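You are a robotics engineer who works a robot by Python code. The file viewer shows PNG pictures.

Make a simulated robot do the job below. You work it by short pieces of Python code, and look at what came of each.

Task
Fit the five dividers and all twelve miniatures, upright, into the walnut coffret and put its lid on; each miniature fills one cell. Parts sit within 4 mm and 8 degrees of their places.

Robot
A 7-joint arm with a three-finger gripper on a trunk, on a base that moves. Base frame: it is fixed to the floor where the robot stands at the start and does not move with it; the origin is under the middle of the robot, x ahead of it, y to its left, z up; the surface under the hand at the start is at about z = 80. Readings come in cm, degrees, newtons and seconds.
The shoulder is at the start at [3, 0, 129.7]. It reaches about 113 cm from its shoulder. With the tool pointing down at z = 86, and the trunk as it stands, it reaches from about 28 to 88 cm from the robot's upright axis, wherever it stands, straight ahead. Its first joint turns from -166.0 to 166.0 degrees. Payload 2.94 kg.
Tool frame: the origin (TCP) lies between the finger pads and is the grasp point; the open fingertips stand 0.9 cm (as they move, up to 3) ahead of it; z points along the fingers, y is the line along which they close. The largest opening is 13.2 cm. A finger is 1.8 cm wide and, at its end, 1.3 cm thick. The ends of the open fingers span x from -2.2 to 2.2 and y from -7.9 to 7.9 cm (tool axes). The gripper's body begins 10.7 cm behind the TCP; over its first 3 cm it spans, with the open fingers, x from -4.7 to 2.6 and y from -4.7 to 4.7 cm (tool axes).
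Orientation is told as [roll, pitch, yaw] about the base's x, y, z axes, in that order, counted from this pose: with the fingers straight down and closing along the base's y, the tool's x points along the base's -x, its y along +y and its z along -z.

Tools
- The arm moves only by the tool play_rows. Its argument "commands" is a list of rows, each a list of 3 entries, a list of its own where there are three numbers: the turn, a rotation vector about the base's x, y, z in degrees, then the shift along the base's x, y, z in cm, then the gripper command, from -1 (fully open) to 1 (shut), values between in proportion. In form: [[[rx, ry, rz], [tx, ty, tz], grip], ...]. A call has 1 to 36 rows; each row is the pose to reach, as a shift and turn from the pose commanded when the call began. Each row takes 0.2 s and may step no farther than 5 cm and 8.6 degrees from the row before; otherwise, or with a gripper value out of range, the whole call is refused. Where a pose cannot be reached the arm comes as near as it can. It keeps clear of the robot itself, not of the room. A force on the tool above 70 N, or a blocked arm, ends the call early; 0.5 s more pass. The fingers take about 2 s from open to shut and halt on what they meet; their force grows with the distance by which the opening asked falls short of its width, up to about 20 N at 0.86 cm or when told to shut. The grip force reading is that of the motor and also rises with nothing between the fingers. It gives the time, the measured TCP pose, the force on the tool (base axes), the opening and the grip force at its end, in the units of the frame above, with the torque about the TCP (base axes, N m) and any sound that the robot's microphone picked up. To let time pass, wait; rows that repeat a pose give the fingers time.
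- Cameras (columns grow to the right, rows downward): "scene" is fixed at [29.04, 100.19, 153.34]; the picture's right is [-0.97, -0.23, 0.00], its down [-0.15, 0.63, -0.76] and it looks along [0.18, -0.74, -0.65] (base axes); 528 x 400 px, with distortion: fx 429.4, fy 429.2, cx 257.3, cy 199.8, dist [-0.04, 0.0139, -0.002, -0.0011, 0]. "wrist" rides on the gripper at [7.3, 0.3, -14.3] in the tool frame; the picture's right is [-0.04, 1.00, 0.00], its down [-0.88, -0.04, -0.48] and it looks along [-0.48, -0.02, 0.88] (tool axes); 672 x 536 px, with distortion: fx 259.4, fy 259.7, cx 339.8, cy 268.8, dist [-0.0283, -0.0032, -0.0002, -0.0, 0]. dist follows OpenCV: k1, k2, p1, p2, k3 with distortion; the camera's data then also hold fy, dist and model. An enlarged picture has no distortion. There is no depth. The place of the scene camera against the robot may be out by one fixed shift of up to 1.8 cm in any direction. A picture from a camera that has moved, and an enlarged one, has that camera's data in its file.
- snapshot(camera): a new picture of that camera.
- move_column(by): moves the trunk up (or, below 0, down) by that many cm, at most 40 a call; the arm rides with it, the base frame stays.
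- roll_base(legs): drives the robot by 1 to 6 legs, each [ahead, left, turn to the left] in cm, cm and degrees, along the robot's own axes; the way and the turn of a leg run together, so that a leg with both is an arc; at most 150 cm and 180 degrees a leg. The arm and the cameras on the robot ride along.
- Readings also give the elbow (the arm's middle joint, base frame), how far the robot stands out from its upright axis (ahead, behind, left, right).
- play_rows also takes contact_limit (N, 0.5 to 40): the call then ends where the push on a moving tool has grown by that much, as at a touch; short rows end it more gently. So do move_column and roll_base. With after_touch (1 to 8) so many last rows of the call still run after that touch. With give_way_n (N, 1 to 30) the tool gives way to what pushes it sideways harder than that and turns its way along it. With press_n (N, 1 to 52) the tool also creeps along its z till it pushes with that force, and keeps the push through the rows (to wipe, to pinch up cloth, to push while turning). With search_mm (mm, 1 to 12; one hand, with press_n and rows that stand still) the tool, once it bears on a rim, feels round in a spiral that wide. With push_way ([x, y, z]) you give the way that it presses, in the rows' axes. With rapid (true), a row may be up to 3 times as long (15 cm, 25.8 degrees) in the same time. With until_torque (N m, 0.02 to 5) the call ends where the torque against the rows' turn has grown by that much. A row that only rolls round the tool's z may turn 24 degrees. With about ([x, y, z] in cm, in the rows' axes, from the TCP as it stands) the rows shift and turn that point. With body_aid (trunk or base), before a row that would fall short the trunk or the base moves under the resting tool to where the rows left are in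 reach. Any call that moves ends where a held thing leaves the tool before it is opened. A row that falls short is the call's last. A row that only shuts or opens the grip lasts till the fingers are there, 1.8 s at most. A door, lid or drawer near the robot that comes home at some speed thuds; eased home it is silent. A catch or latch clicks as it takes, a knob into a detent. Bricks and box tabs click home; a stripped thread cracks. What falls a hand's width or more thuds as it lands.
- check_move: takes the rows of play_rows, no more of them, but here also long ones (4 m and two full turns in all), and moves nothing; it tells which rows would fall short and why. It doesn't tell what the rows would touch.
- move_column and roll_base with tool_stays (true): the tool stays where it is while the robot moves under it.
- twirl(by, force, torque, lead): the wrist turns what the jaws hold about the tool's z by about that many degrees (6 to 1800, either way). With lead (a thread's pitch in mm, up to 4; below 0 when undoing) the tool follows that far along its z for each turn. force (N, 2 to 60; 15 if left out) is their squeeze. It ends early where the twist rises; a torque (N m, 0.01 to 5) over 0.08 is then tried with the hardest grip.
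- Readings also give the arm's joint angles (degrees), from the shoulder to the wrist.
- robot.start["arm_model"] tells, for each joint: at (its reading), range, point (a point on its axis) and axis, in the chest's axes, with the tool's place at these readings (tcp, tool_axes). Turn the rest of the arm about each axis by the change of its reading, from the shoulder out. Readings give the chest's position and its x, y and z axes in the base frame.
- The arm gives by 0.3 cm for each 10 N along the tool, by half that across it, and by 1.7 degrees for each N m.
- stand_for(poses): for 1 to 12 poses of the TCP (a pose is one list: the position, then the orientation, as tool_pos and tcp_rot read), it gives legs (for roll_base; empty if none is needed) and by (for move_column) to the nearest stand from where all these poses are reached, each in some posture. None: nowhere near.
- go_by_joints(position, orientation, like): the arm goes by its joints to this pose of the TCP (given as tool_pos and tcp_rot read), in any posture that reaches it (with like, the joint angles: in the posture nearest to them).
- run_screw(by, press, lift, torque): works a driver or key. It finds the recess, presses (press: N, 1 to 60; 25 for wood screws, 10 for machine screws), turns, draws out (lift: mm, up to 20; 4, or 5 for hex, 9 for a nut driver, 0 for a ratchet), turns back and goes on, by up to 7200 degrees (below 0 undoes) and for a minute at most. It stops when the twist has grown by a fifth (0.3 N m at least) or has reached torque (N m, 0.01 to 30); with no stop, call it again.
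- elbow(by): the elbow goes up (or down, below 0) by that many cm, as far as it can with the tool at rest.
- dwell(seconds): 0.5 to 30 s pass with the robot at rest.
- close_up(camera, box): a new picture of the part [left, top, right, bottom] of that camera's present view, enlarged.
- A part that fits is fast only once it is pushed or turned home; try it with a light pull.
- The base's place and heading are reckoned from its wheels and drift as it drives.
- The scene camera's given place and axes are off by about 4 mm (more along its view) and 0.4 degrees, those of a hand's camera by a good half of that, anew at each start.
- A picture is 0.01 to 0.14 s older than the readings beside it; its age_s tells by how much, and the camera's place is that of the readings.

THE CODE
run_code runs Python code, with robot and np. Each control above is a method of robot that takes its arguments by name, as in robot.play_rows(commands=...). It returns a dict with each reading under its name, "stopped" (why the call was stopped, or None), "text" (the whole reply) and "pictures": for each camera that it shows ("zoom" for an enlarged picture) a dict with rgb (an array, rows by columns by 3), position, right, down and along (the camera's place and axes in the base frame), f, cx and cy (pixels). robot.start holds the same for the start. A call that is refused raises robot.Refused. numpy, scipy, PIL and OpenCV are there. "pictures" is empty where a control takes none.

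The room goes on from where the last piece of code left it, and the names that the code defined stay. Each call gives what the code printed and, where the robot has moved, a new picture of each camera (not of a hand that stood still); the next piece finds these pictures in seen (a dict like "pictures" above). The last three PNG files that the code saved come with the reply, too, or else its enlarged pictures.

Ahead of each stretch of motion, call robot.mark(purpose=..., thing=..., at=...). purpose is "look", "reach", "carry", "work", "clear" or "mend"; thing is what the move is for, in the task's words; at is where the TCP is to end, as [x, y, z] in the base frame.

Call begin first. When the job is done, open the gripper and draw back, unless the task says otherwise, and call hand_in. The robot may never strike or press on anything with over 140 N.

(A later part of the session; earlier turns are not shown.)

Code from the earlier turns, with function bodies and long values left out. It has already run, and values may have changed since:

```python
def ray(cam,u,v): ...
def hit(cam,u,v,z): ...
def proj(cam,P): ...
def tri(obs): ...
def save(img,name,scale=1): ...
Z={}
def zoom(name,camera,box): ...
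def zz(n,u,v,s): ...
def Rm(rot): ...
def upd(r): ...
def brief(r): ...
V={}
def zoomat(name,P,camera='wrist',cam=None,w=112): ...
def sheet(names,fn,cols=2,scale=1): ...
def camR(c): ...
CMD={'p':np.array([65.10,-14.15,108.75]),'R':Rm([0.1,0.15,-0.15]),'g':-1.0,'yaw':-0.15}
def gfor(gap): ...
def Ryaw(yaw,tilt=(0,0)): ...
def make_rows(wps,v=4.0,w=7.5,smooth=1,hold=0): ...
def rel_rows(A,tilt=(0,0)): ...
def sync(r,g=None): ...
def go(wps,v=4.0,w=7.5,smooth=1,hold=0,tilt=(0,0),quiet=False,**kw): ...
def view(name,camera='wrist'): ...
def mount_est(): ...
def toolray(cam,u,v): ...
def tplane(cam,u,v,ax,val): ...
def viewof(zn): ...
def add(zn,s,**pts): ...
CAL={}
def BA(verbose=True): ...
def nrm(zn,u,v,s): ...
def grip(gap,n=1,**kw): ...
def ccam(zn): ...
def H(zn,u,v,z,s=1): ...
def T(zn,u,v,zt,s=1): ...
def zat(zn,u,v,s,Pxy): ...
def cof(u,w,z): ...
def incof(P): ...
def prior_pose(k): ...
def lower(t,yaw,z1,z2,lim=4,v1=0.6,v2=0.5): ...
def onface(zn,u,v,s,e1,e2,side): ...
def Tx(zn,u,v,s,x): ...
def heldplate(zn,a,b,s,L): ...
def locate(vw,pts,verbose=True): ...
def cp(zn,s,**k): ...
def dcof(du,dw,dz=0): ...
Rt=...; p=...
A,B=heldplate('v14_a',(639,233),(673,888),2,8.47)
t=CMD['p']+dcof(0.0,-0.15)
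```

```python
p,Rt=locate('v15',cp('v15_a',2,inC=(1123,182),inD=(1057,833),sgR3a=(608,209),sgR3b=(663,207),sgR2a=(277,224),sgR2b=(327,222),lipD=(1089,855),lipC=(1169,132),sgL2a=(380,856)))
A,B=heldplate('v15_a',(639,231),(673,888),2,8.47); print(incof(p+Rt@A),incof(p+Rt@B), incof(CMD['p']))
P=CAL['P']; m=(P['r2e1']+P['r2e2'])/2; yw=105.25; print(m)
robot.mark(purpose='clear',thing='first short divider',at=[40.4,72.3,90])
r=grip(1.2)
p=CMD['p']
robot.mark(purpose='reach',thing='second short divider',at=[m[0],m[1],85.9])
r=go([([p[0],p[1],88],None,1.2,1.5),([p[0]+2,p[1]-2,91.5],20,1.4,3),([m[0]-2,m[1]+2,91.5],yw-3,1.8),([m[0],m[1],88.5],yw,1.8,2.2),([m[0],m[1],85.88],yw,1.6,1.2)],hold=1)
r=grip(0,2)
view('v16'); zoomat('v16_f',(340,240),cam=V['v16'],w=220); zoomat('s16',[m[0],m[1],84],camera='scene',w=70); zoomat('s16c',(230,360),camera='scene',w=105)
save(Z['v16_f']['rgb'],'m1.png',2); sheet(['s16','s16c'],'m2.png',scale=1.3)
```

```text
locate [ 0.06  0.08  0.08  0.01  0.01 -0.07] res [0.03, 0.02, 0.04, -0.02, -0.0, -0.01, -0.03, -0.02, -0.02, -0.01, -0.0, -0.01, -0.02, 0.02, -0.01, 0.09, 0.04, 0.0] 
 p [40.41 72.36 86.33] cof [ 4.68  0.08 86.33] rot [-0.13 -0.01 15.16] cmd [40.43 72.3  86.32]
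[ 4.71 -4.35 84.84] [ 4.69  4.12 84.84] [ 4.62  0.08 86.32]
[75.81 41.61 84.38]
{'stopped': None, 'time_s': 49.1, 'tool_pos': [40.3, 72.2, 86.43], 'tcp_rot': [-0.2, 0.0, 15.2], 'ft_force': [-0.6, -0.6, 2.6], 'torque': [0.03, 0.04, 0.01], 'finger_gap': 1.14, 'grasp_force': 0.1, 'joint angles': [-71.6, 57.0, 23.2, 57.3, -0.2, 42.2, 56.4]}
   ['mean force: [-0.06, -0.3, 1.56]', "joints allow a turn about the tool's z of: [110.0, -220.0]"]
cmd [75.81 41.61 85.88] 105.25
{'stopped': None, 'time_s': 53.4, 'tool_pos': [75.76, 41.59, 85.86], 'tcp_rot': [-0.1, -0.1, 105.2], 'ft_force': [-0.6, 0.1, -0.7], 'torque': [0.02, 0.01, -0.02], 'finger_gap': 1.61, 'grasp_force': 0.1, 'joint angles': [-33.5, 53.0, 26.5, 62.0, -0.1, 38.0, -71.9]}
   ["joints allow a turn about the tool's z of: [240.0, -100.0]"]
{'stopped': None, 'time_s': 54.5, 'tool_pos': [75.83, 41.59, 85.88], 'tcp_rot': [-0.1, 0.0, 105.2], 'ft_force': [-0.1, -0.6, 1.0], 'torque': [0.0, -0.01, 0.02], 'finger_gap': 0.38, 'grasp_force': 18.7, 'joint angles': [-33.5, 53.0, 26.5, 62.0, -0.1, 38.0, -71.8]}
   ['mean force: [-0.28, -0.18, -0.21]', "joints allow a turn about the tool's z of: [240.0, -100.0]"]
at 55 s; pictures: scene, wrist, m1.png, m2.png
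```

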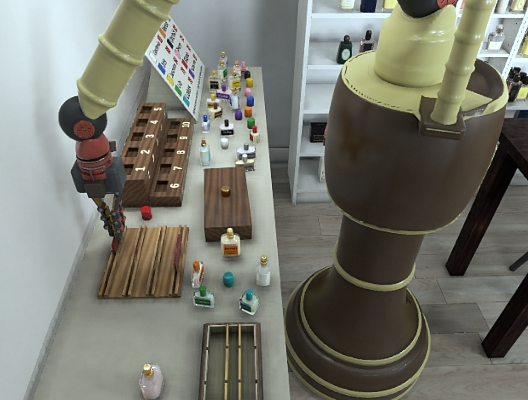

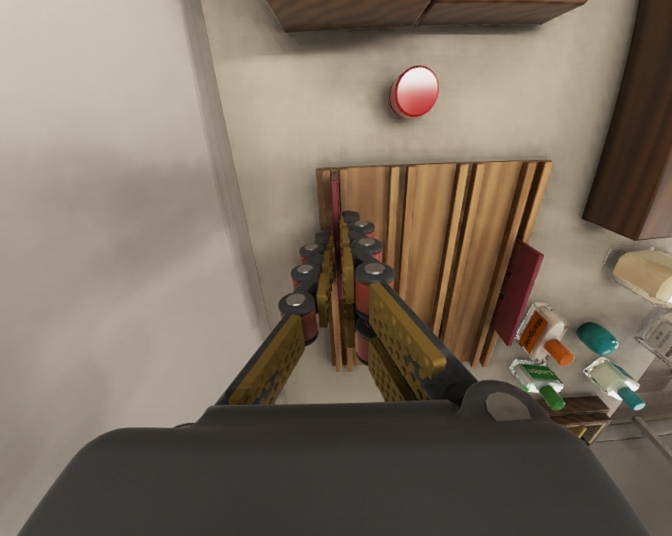

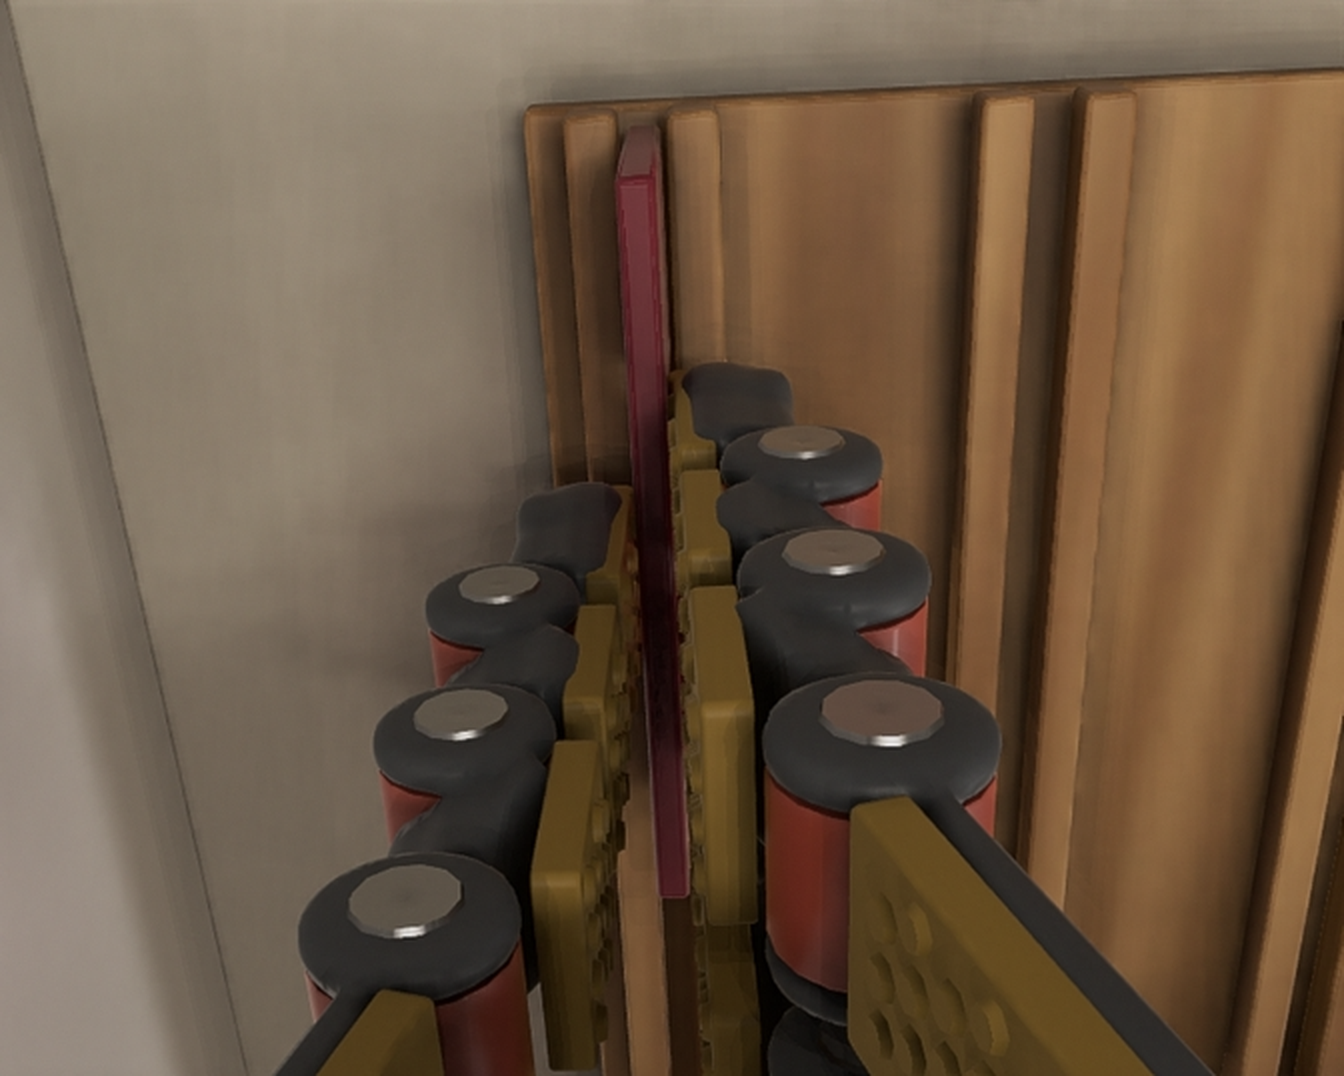

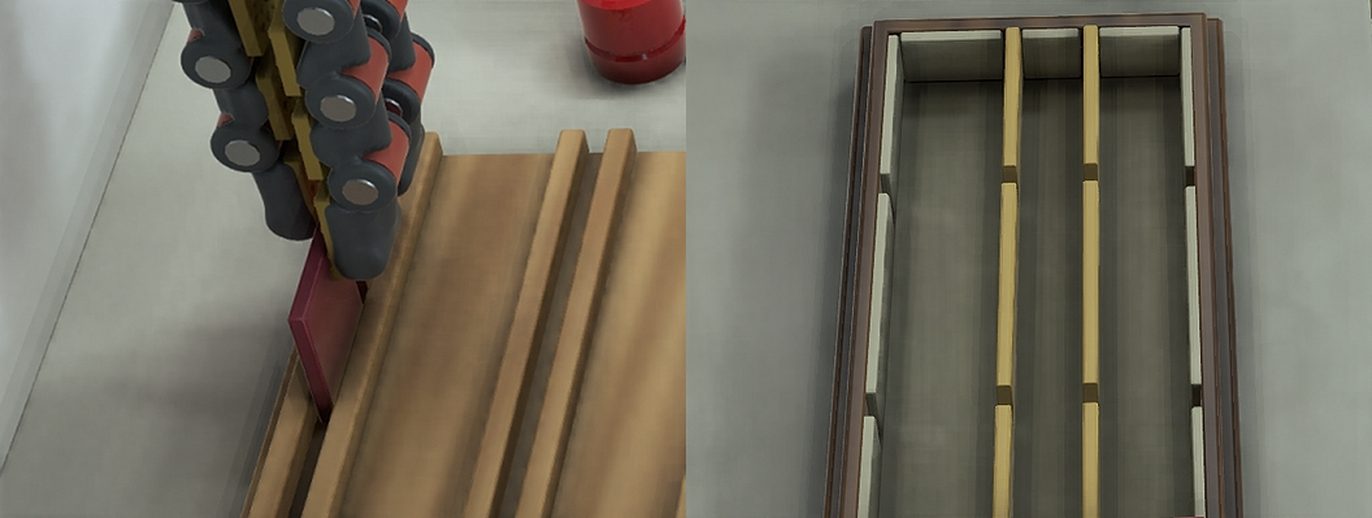

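```python
A,B=heldplate('v16_f',(637,178),(675,896),2,8.47); print(A,B); xc=(A[0]+B[0])/2
t=cof(0.80,xc-0.06,89.5)
robot.mark(purpose='carry',thing='second short divider',at=[t[0],t[1],86.3])
p=CMD['p']
r=go([([p[0],p[1],88],None,None,1.5),([p[0]-1.5,p[1]+1,92.5],101,None,3),([t[0]+2,t[1]-1.5,92.5],19,None),(t+[0,0,0.8],15.3,None,1.8),(t,15.3,None,0.8)],hold=2)
view('v17'); zoomat('v17_a',(345,225),cam=V['v17'],w=220)
save(Z['v17_a']['rgb'],'m1.png',2)
```

```text
[4.37 0.02 1.44] [-4.1   0.05  1.44]
cmd [41.44 68.62 89.5 ] 15.3
{'stopped': None, 'time_s': 58.6, 'tool_pos': [41.41, 68.59, 89.51], 'tcp_rot': [-0.4, 0.2, 15.2], 'ft_force': [0.2, 0.5, -1.2], 'torque': [0.01, -0.02, -0.04], 'finger_gap': 0.38, 'grasp_force': 18.3, 'joint angles': [-69.8, 49.0, 26.7, 64.2, -0.1, 40.1, 54.6]}
   ['mean force: [0.38, 0.15, -0.3]', "joints allow a turn about the tool's z of: [110.0, -220.0]"]
at 59 s; pictures: scene, wrist, m1.png
```

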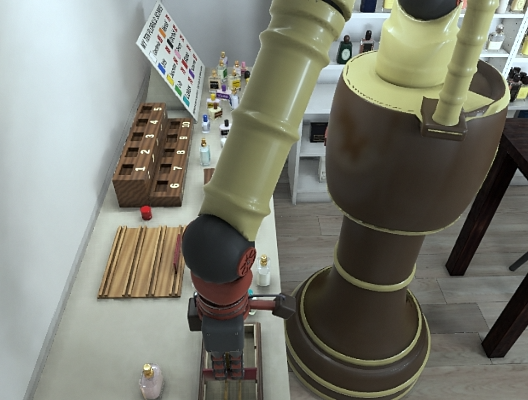

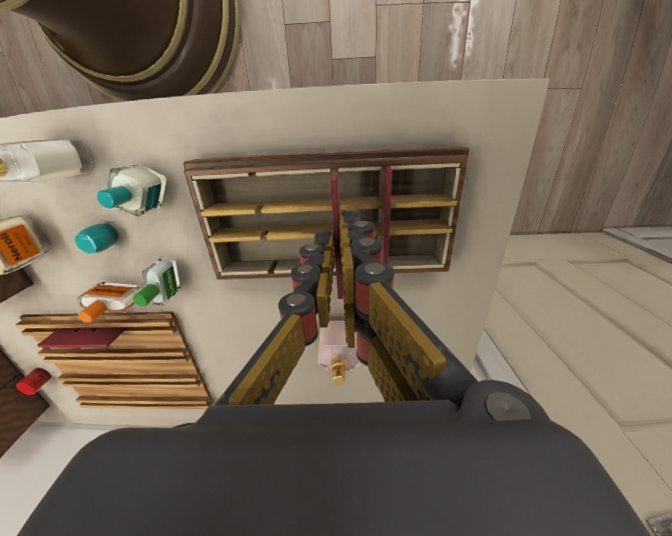

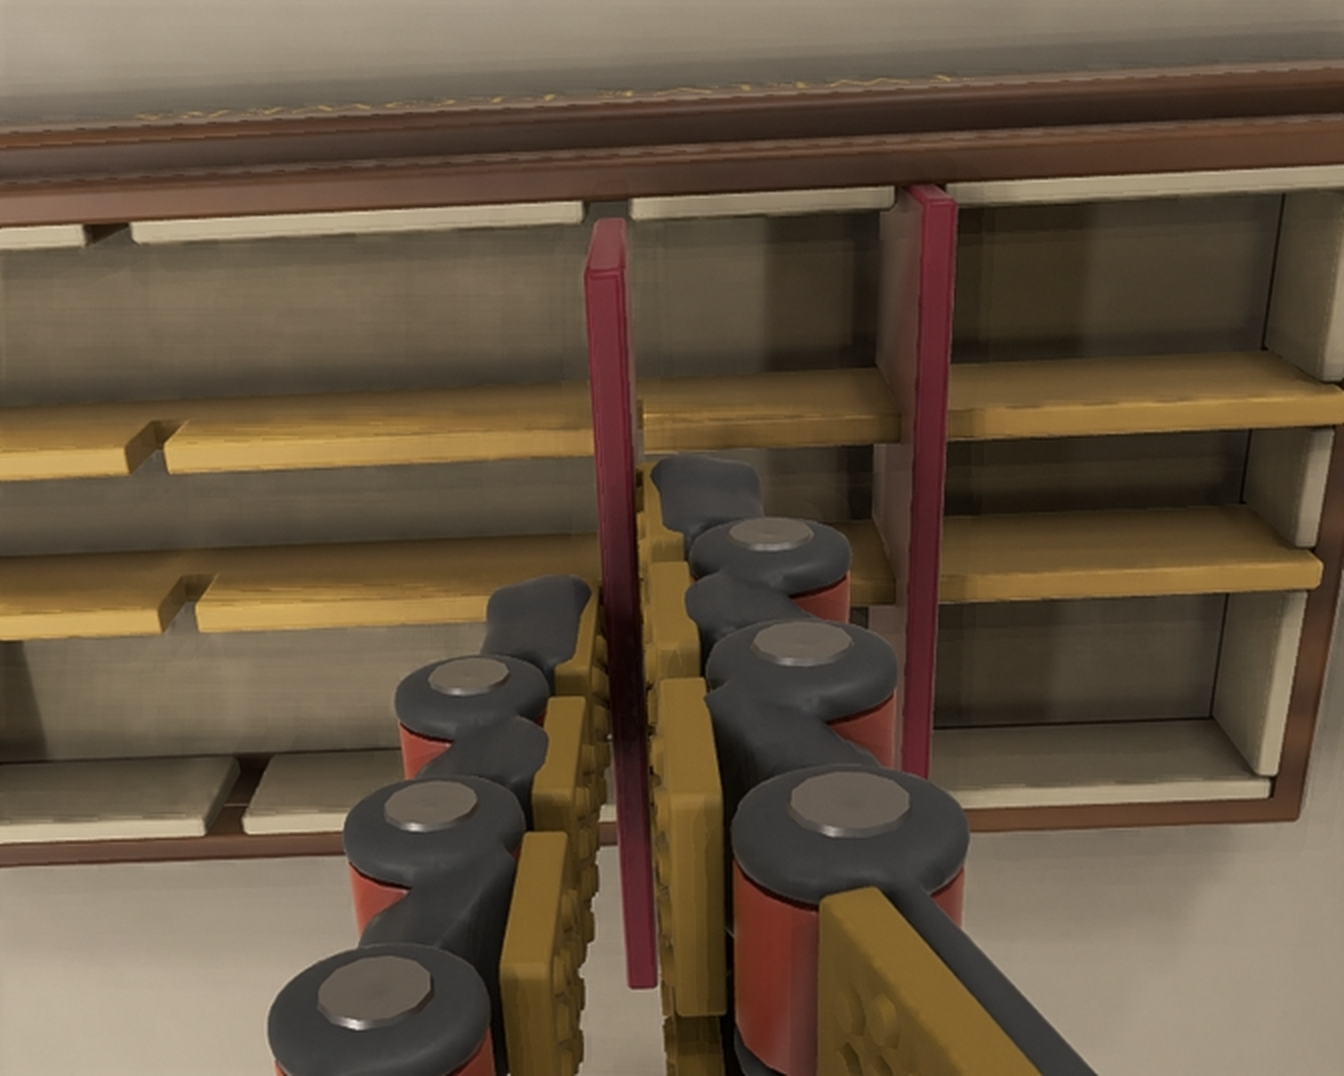

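```python
p,Rt=locate('v17',cp('v17_a',2,inD=(1271,798),sgR3a=(894,186),sgR3b=(945,184),sgR2a=(584,201),sgR2b=(630,199),sgR1a=(85,225),sgR1b=(130,223),lipD=(1299,820),sgL1a=(206,835),sgL1b=(243,833)))
A,B=heldplate('v17_a',(605,271),(643,988),2,8.47); print(A,B); print(incof(p+Rt@A),incof(p+Rt@B),'bottom',incof(p+Rt@T('v17_a',610,220,A[2]+3.6,2)),'cmd',incof(CMD['p']))
for k,(u,v) in dict(g2s2b=(645,448),g2s1a=(128,474),g2s1b=(168,472),g1s1a=(162,632),g1s1b=(199,630)).items(): print(k,incof(H('v17_a',u,v,83.78,2)))
print('red1',incof(H('v17_a',939,201,84.7,2)),incof(H('v17_a',917,770,84.7,2)))
```

```text
locate [0.01 0.06 0.1  0.01 0.   0.06] res [0.04, -0.01, 0.01, 0.01, -0.02, 0.0, -0.02, 0.0, 0.01, -0.0, -0.03, -0.01, 0.0, -0.01, -0.01, 0.03, 0.0, -0.0, 0.04, 0.01] 
 p [41.39 68.66 89.58] cof [ 0.86  0.04 89.58] rot [-0.29  0.26 15.21] cmd [41.44 68.62 89.5 ]
[4.37 0.01 1.42] [-4.1   0.04  1.42]
[ 0.87 -4.33 88.18] [ 0.87  4.14 88.15] bottom [ 0.84 -4.3  84.58] cmd [ 0.8   0.07 89.5 ]
g2s2b [ 1.12 -1.36 83.78]
g2s1a [-5.72 -1.3  83.78]
g2s1b [-5.19 -1.31 83.78]
g1s1a [-5.7   0.94 83.78]
g1s1b [-5.18  0.93 83.78]
red1 [ 4.66 -4.36 84.7 ] [ 4.7   3.05 84.7 ]
at 59 s; pictures: none, as the robot has not moved
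```

```python
t=CMD['p']+dcof(-0.04,0.02)
r=lower(t,15.35,88.8,85.95,lim=5,v1=0.4,v2=0.45)
view('v18'); zoomat('v18_a',(350,230),cam=V['v18'],w=240)
save(Z['v18_a']['rgb'],'m1.png',1.5)
```

```text
cmd [41.42 68.6  88.26] 15.3
{'stopped': "stopped in row 6: the force on the tool changed by as much as was asked; the commanded pose now lies on the row's line, as far along as the tool got", 'time_s': 60.2, 'tool_pos': [41.42, 68.6, 88.26], 'tcp_rot': [-0.3, 0.1, 15.3], 'ft_force': [-1.2, 0.5, 1.0], 'torque': [0.02, -0.01, 0.03], 'finger_gap': 0.38, 'grasp_force': 18.4, 'joint angles': [-69.7, 50.3, 26.8, 63.4, 0.0, 39.5, 54.4]}
   ["joints allow a turn about the tool's z of: [110.0, -220.0]", "stopped in row 6: the force on the tool changed by as much as was asked; the commanded pose now lies on the row's line, as far along as the tool got"]
at 60 s; pictures: scene, wrist, m1.png
```

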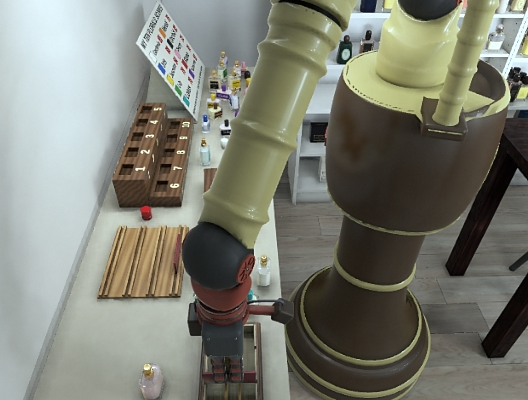

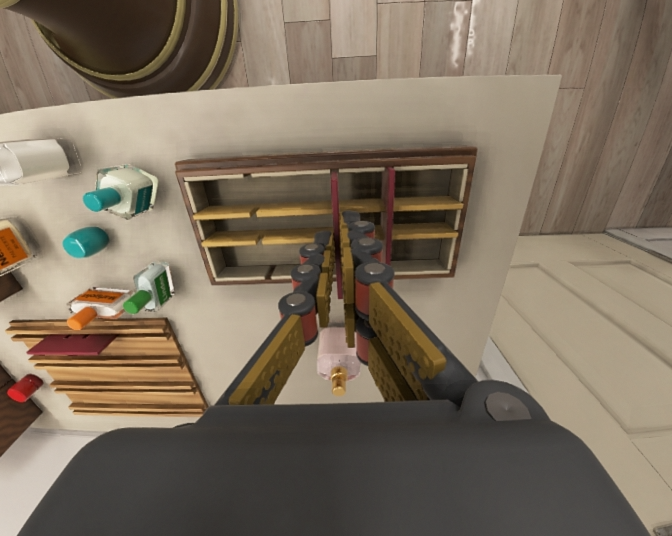

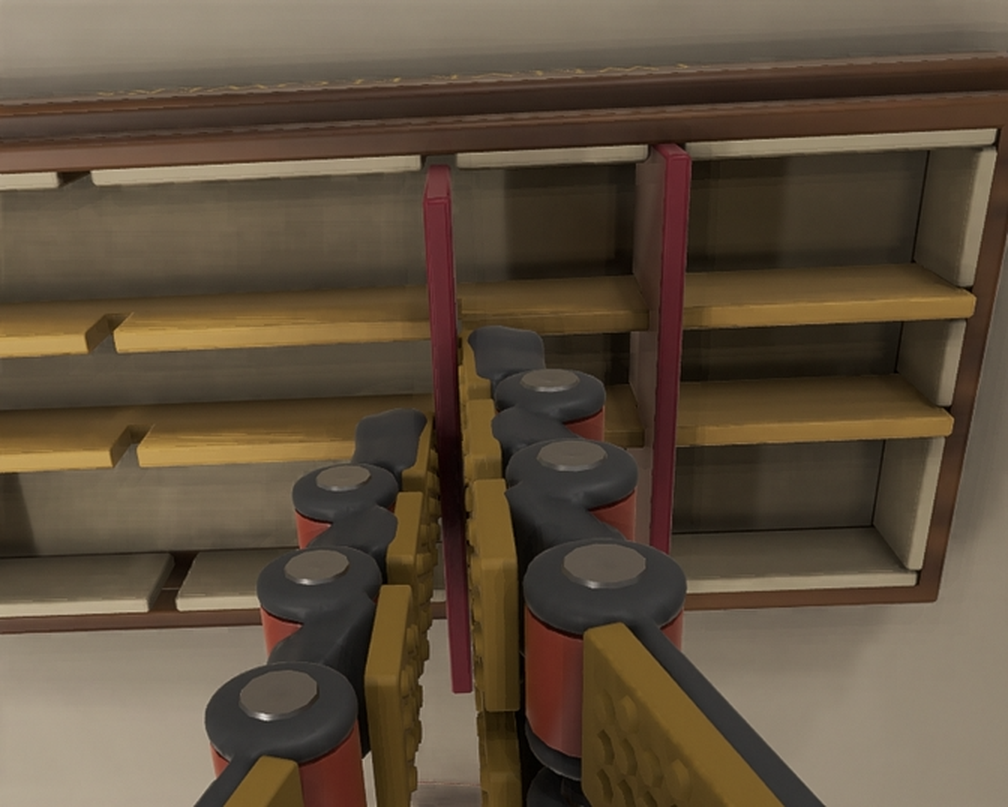

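```python
p,Rt=locate('v18',cp('v18_a',1.5,inD=(917,585),inC=(1001,127),sgR3a=(646,145),sgR3b=(684,143),sgR2a=(420,155),sgR2b=(456,153),sgR1a=(58,172),sgR1b=(90,170),lipD=(938,600),sgL1a=(148,612),sgL1b=(176,611)))
A,B=heldplate('v18_a',(438,200),(462,692),1.5,8.47); print(A,B); print(incof(p+Rt@A),incof(p+Rt@B),'bottom',incof(p+Rt@T('v18_a',438,166,A[2]+3.6,1.5)),'cmd',incof(CMD['p']))
zoomat('v18_n',(335,178),cam=V['v18'],w=60); sheet(['v14_n','v18_n'],'m1.png')
```

```text
locate [ 0.08  0.06  0.06  0.02  0.02 -0.07] res [0.04, -0.01, 0.01, 0.02, 0.03, -0.01, -0.01, -0.0, -0.01, -0.0, -0.02, 0.01, -0.05, -0.0, -0.0, 0.0, -0.04, 0.05, 0.01, -0.01, 0.02, -0.01] 
 p [41.5  68.66 88.35] cof [ 0.82  0.14 88.35] rot [-0.28  0.26 15.2 ] cmd [41.47 68.58 88.26]
[4.36 0.03 1.43] [-4.11  0.03  1.43]
[ 0.86 -4.22 86.94] [ 0.83  4.25 86.9 ] bottom [ 0.77 -4.18 83.34] cmd [ 0.76  0.09 88.26]
at 60 s; pictures: m1.png
```

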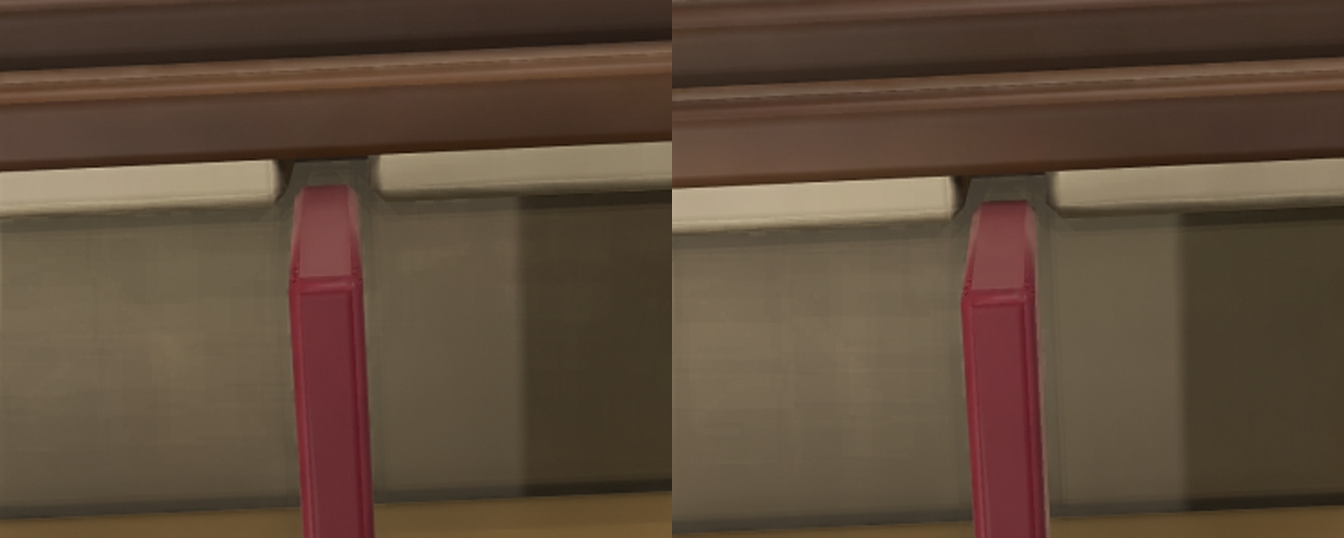

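```python
t=CMD['p']+dcof(0.0,-0.15)
r=go([([t[0],t[1],88.35],15.35,None,0.15)],hold=1,quiet=True)
r=lower(t,15.35,88.0,85.95,lim=5,v1=0.3,v2=0.45)
view('v19'); zoomat('v19_a',(350,230),cam=V['v19'],w=240)
save(Z['v19_a']['rgb'],'m1.png',1.5); print(incof(CMD['p']))
```

```text
cmd [41.32 68.58 86.29] 15.2
{'stopped': "stopped in row 7: the force on the tool changed by as much as was asked; the commanded pose now lies on the row's line, as far along as the tool got", 'time_s': 63.3, 'tool_pos': [41.32, 68.58, 86.29], 'tcp_rot': [-0.4, 0.3, 15.2], 'ft_force': [0.4, 1.0, 1.2], 'torque': [-0.01, 0.03, 0.01], 'finger_gap': 0.38, 'grasp_force': 18.2, 'joint angles': [-69.8, 52.1, 27.1, 62.5, 0.0, 38.4, 54.5]}
   ["joints allow a turn about the tool's z of: [110.0, -220.0]", "stopped in row 7: the force on the tool changed by as much as was asked; the commanded pose now lies on the row's line, as far along as the tool got"]
[ 0.76 -0.06 86.29]
at 63 s; pictures: scene, wrist, m1.png
```

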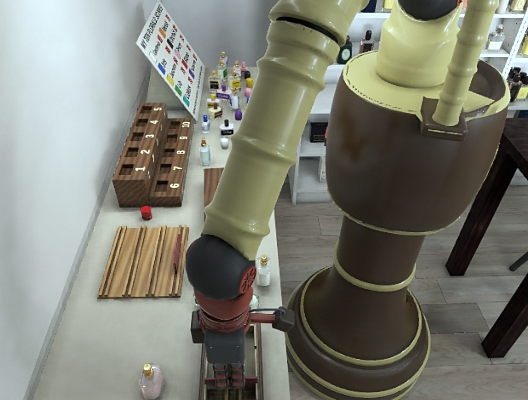

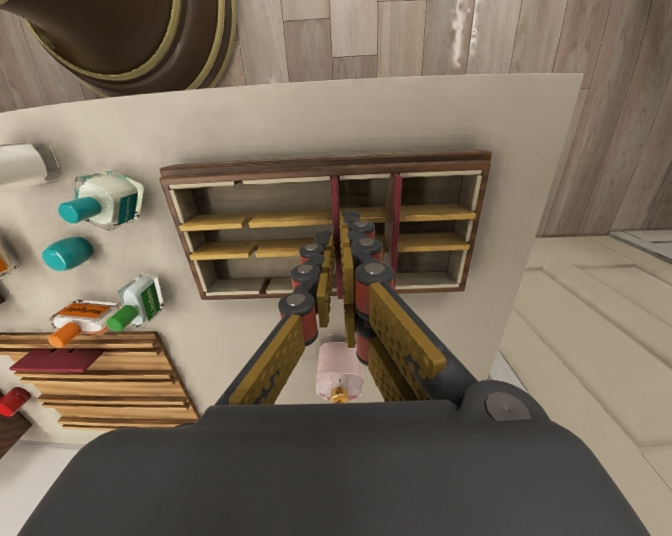

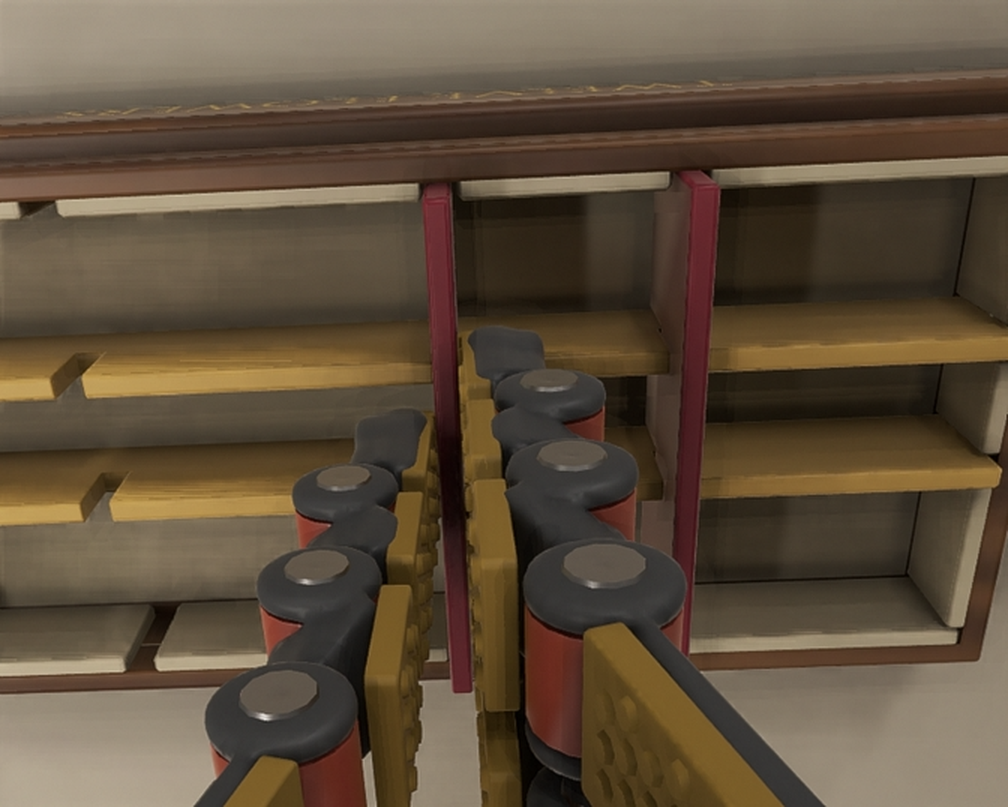

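```python
p,Rt=locate('v19',cp('v19_a',1.5,inD=(958,644),sgR3a=(669,171),sgR3b=(712,169),sgR2a=(419,183),sgR2b=(459,181),sgR1a=(20,201),sgR1b=(56,200),lipD=(980,660),sgL1a=(126,671),sgL1b=(155,670)))
P=CAL['P']; m=(P['r3e1']+P['r3e2'])/2; yw=105.3; print(m)
robot.mark(purpose='clear',thing='second short divider',at=[41.3,68.6,90])
r=grip(1.0)
p=CMD['p']
robot.mark(purpose='reach',thing='third short divider',at=[m[0],m[1],85.9])
r=go([([p[0],p[1],88],None,1.0,1.5),([p[0]+1.5,p[1]-2,92.5],22,1.4,3),([m[0]-1,m[1]+2,92.5],yw-4,1.8),([m[0],m[1],88.5],yw,1.8,2.2),([m[0],m[1],85.88],yw,1.6,1.2)],hold=1)
r=grip(0,2)
view('v20'); zoomat('v20_f',(340,240),cam=V['v20'],w=220); zoomat('v20_min',(470,345),cam=V['v20'],w=200); zoomat('s20c',(230,360),camera='scene',w=105)
save(Z['v20_f']['rgb'],'m1.png',2); save(Z['v20_min']['rgb'],'m2.png',2); save(Z['s20c']['rgb'],'m3.png',1.5)
```

```text
locate [ 0.08  0.03  0.06  0.01  0.01 -0.02] res [0.04, -0.01, 0.03, 0.01, -0.03, 0.01, 0.0, -0.0, -0.01, 0.0, -0.03, -0.0, -0.0, -0.01, -0.02, 0.04, 0.0, -0.0, 0.03, -0.0] 
 p [41.38 68.56 86.34] cof [ 0.76  0.   86.34] rot [-0.35  0.31 15.21] cmd [41.32 68.54 86.29]
[60.79 43.16 84.3 ]
{'stopped': None, 'time_s': 64.3, 'tool_pos': [41.43, 68.49, 86.45], 'tcp_rot': [0.0, 0.0, 15.1], 'ft_force': [0.5, -0.2, 2.7], 'torque': [0.02, 0.01, 0.05], 'finger_gap': 0.97, 'grasp_force': 0.0, 'joint angles': [-69.8, 51.8, 27.2, 62.7, -0.1, 37.8, 54.5]}
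   ['mean force: [0.13, 0.31, 2.22]', "joints allow a turn about the tool's z of: [110.0, -220.0]"]
cmd [60.79 43.16 85.88] 105.3
{'stopped': None, 'time_s': 68.6, 'tool_pos': [60.79, 43.13, 85.94], 'tcp_rot': [-0.1, 0.0, 105.4], 'ft_force': [0.3, 0.4, -0.1], 'torque': [0.02, 0.02, -0.01], 'finger_gap': 1.64, 'grasp_force': 0.1, 'joint angles': [-42.6, 39.3, 36.4, 78.5, 0.1, 25.5, -63.0]}
   ["joints allow a turn about the tool's z of: [230.0, -110.0]"]
{'stopped': None, 'time_s': 69.8, 'tool_pos': [60.8, 43.16, 85.94], 'tcp_rot': [0.0, 0.0, 105.4], 'ft_force': [-0.4, 0.5, -0.7], 'torque': [0.01, -0.01, -0.03], 'finger_gap': 0.39, 'grasp_force': 18.5, 'joint angles': [-42.7, 39.4, 36.3, 78.4, 0.1, 25.7, -63.0]}
   ['mean force: [0.08, 0.03, 0.11]', "joints allow a turn about the tool's z of: [230.0, -110.0]"]
at 70 s; pictures: scene, wrist, m1.png, m2.png, m3.png
```

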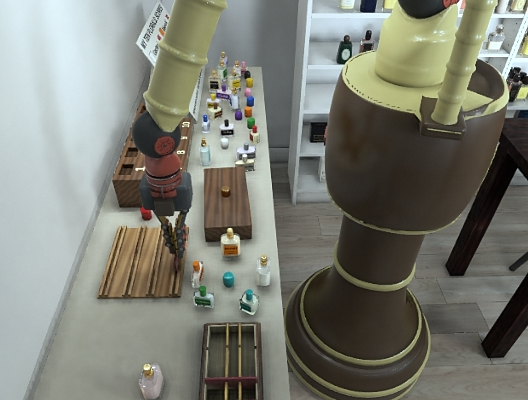

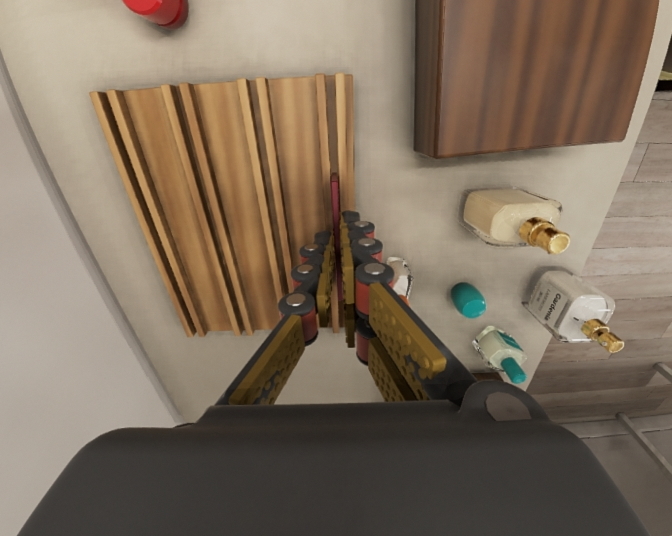

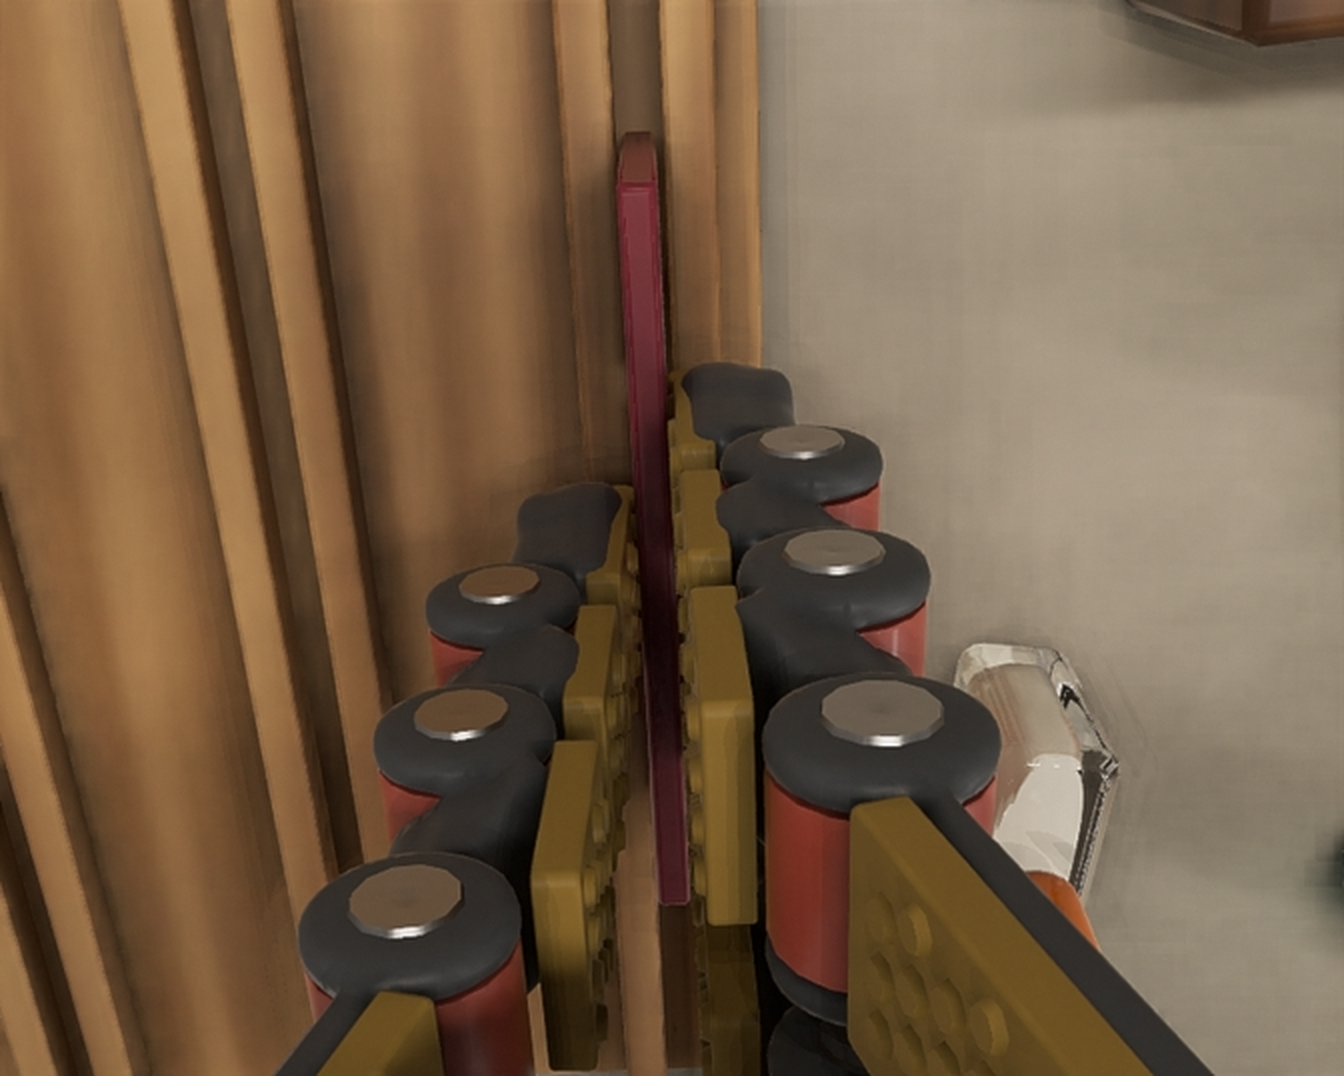

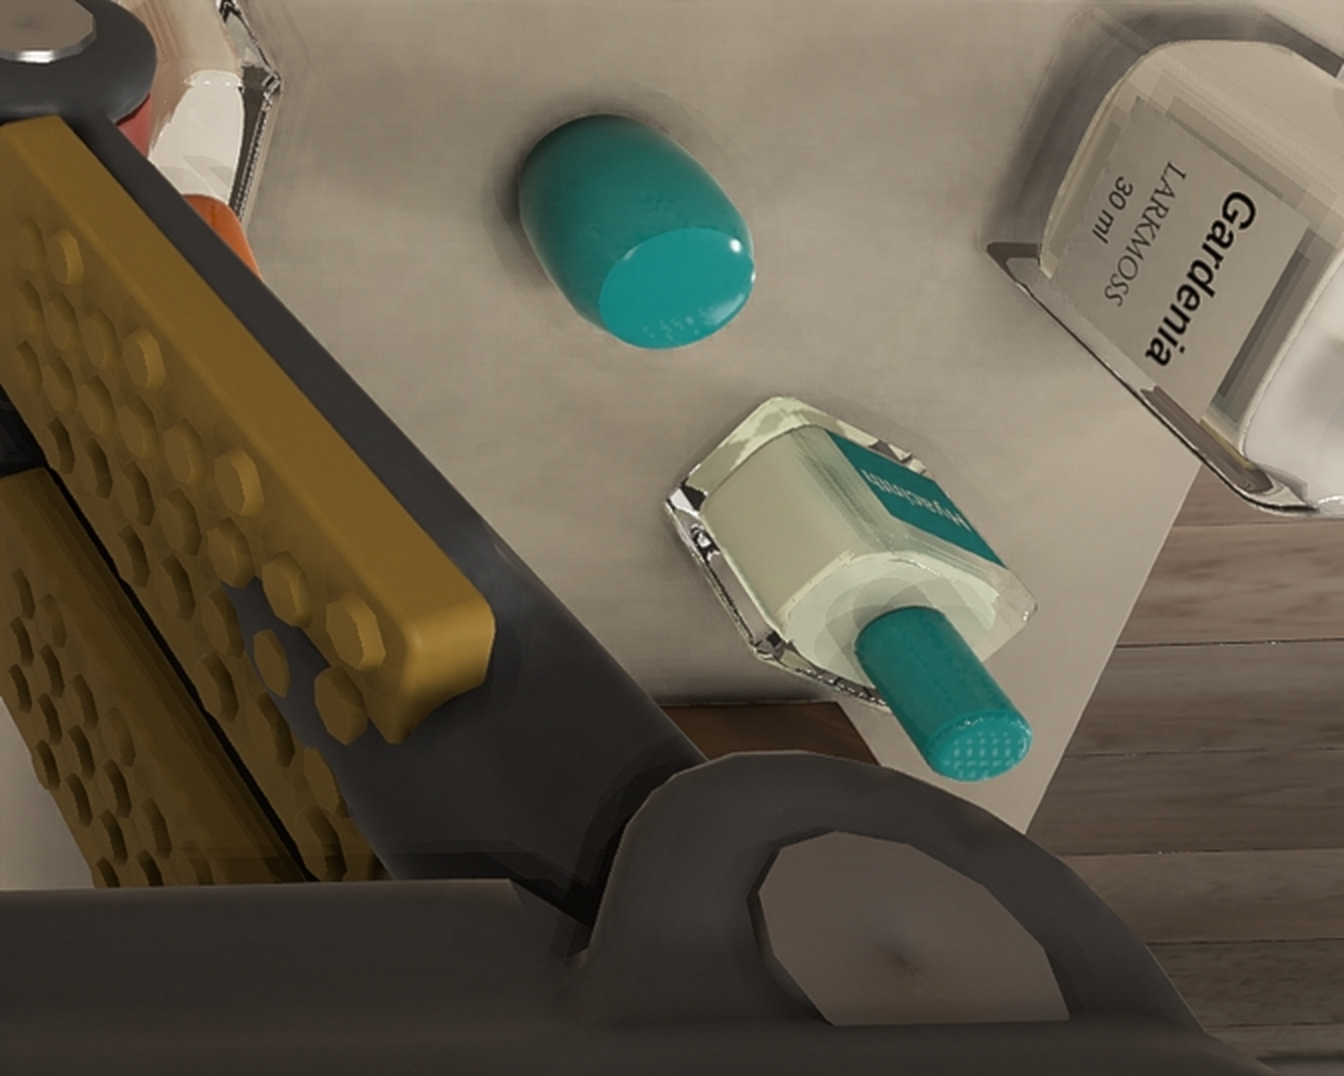

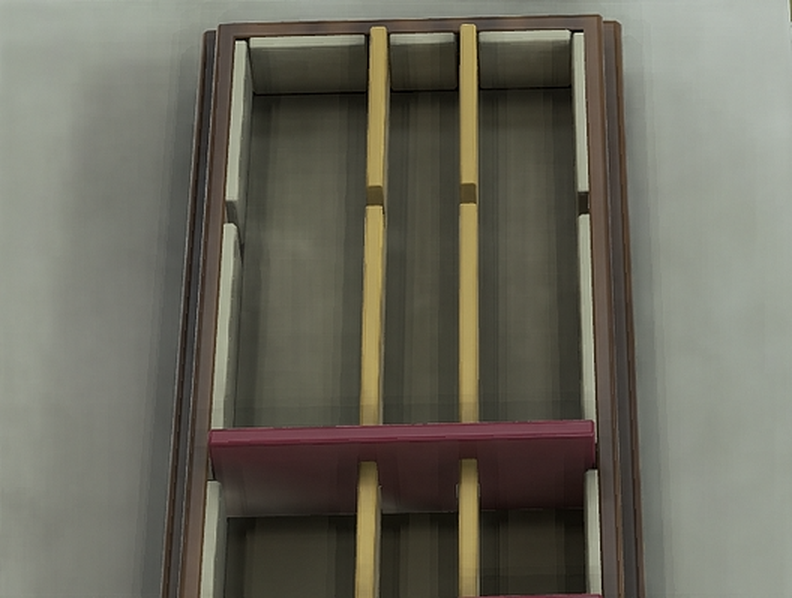

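```python
A,B=heldplate('v20_f',(637,184),(674,905),2,8.47); print(A,B); xc=(A[0]+B[0])/2
t=cof(-5.48,xc-0.18,89.4)
robot.mark(purpose='carry',thing='third short divider',at=[t[0],t[1],86.3])
p=CMD['p']
r=go([([p[0],p[1],88.5],None,None,1.5),([p[0]-1,p[1]+1.5,92.5],99,None,3),([t[0]+1.5,t[1]-1.5,92.5],20,None),(t+[0,0,0.8],15.35,None,1.8),(t,15.35,None,0.8)],hold=2)
view('v21'); zoomat('v21_a',(360,225),cam=V['v21'],w=220); zoomat('v21_min',(170,255),cam=V['v21'],w=200); zoomat('v21_r',(470,225),cam=V['v21'],w=200)
save(Z['v21_a']['rgb'],'m1.png',2); save(Z['v21_min']['rgb'],'m2.png',2)
```

```text
[4.34 0.02 1.29] [-4.13  0.03  1.29]
cmd [42.96 62.52 89.4 ] 15.35
{'stopped': None, 'time_s': 73.9, 'tool_pos': [43.11, 62.49, 89.3], 'tcp_rot': [0.1, 0.1, 15.3], 'ft_force': [0.3, 0.2, -0.4], 'torque': [-0.03, -0.03, 0.0], 'finger_gap': 0.39, 'grasp_force': 18.0, 'joint angles': [-66.4, 41.9, 31.7, 72.3, 0.4, 33.6, 50.7]}
   ['mean force: [-0.09, -0.16, -0.34]', "joints allow a turn about the tool's z of: [120.0, -220.0]"]
at 74 s; pictures: scene, wrist, m1.png, m2.png
```

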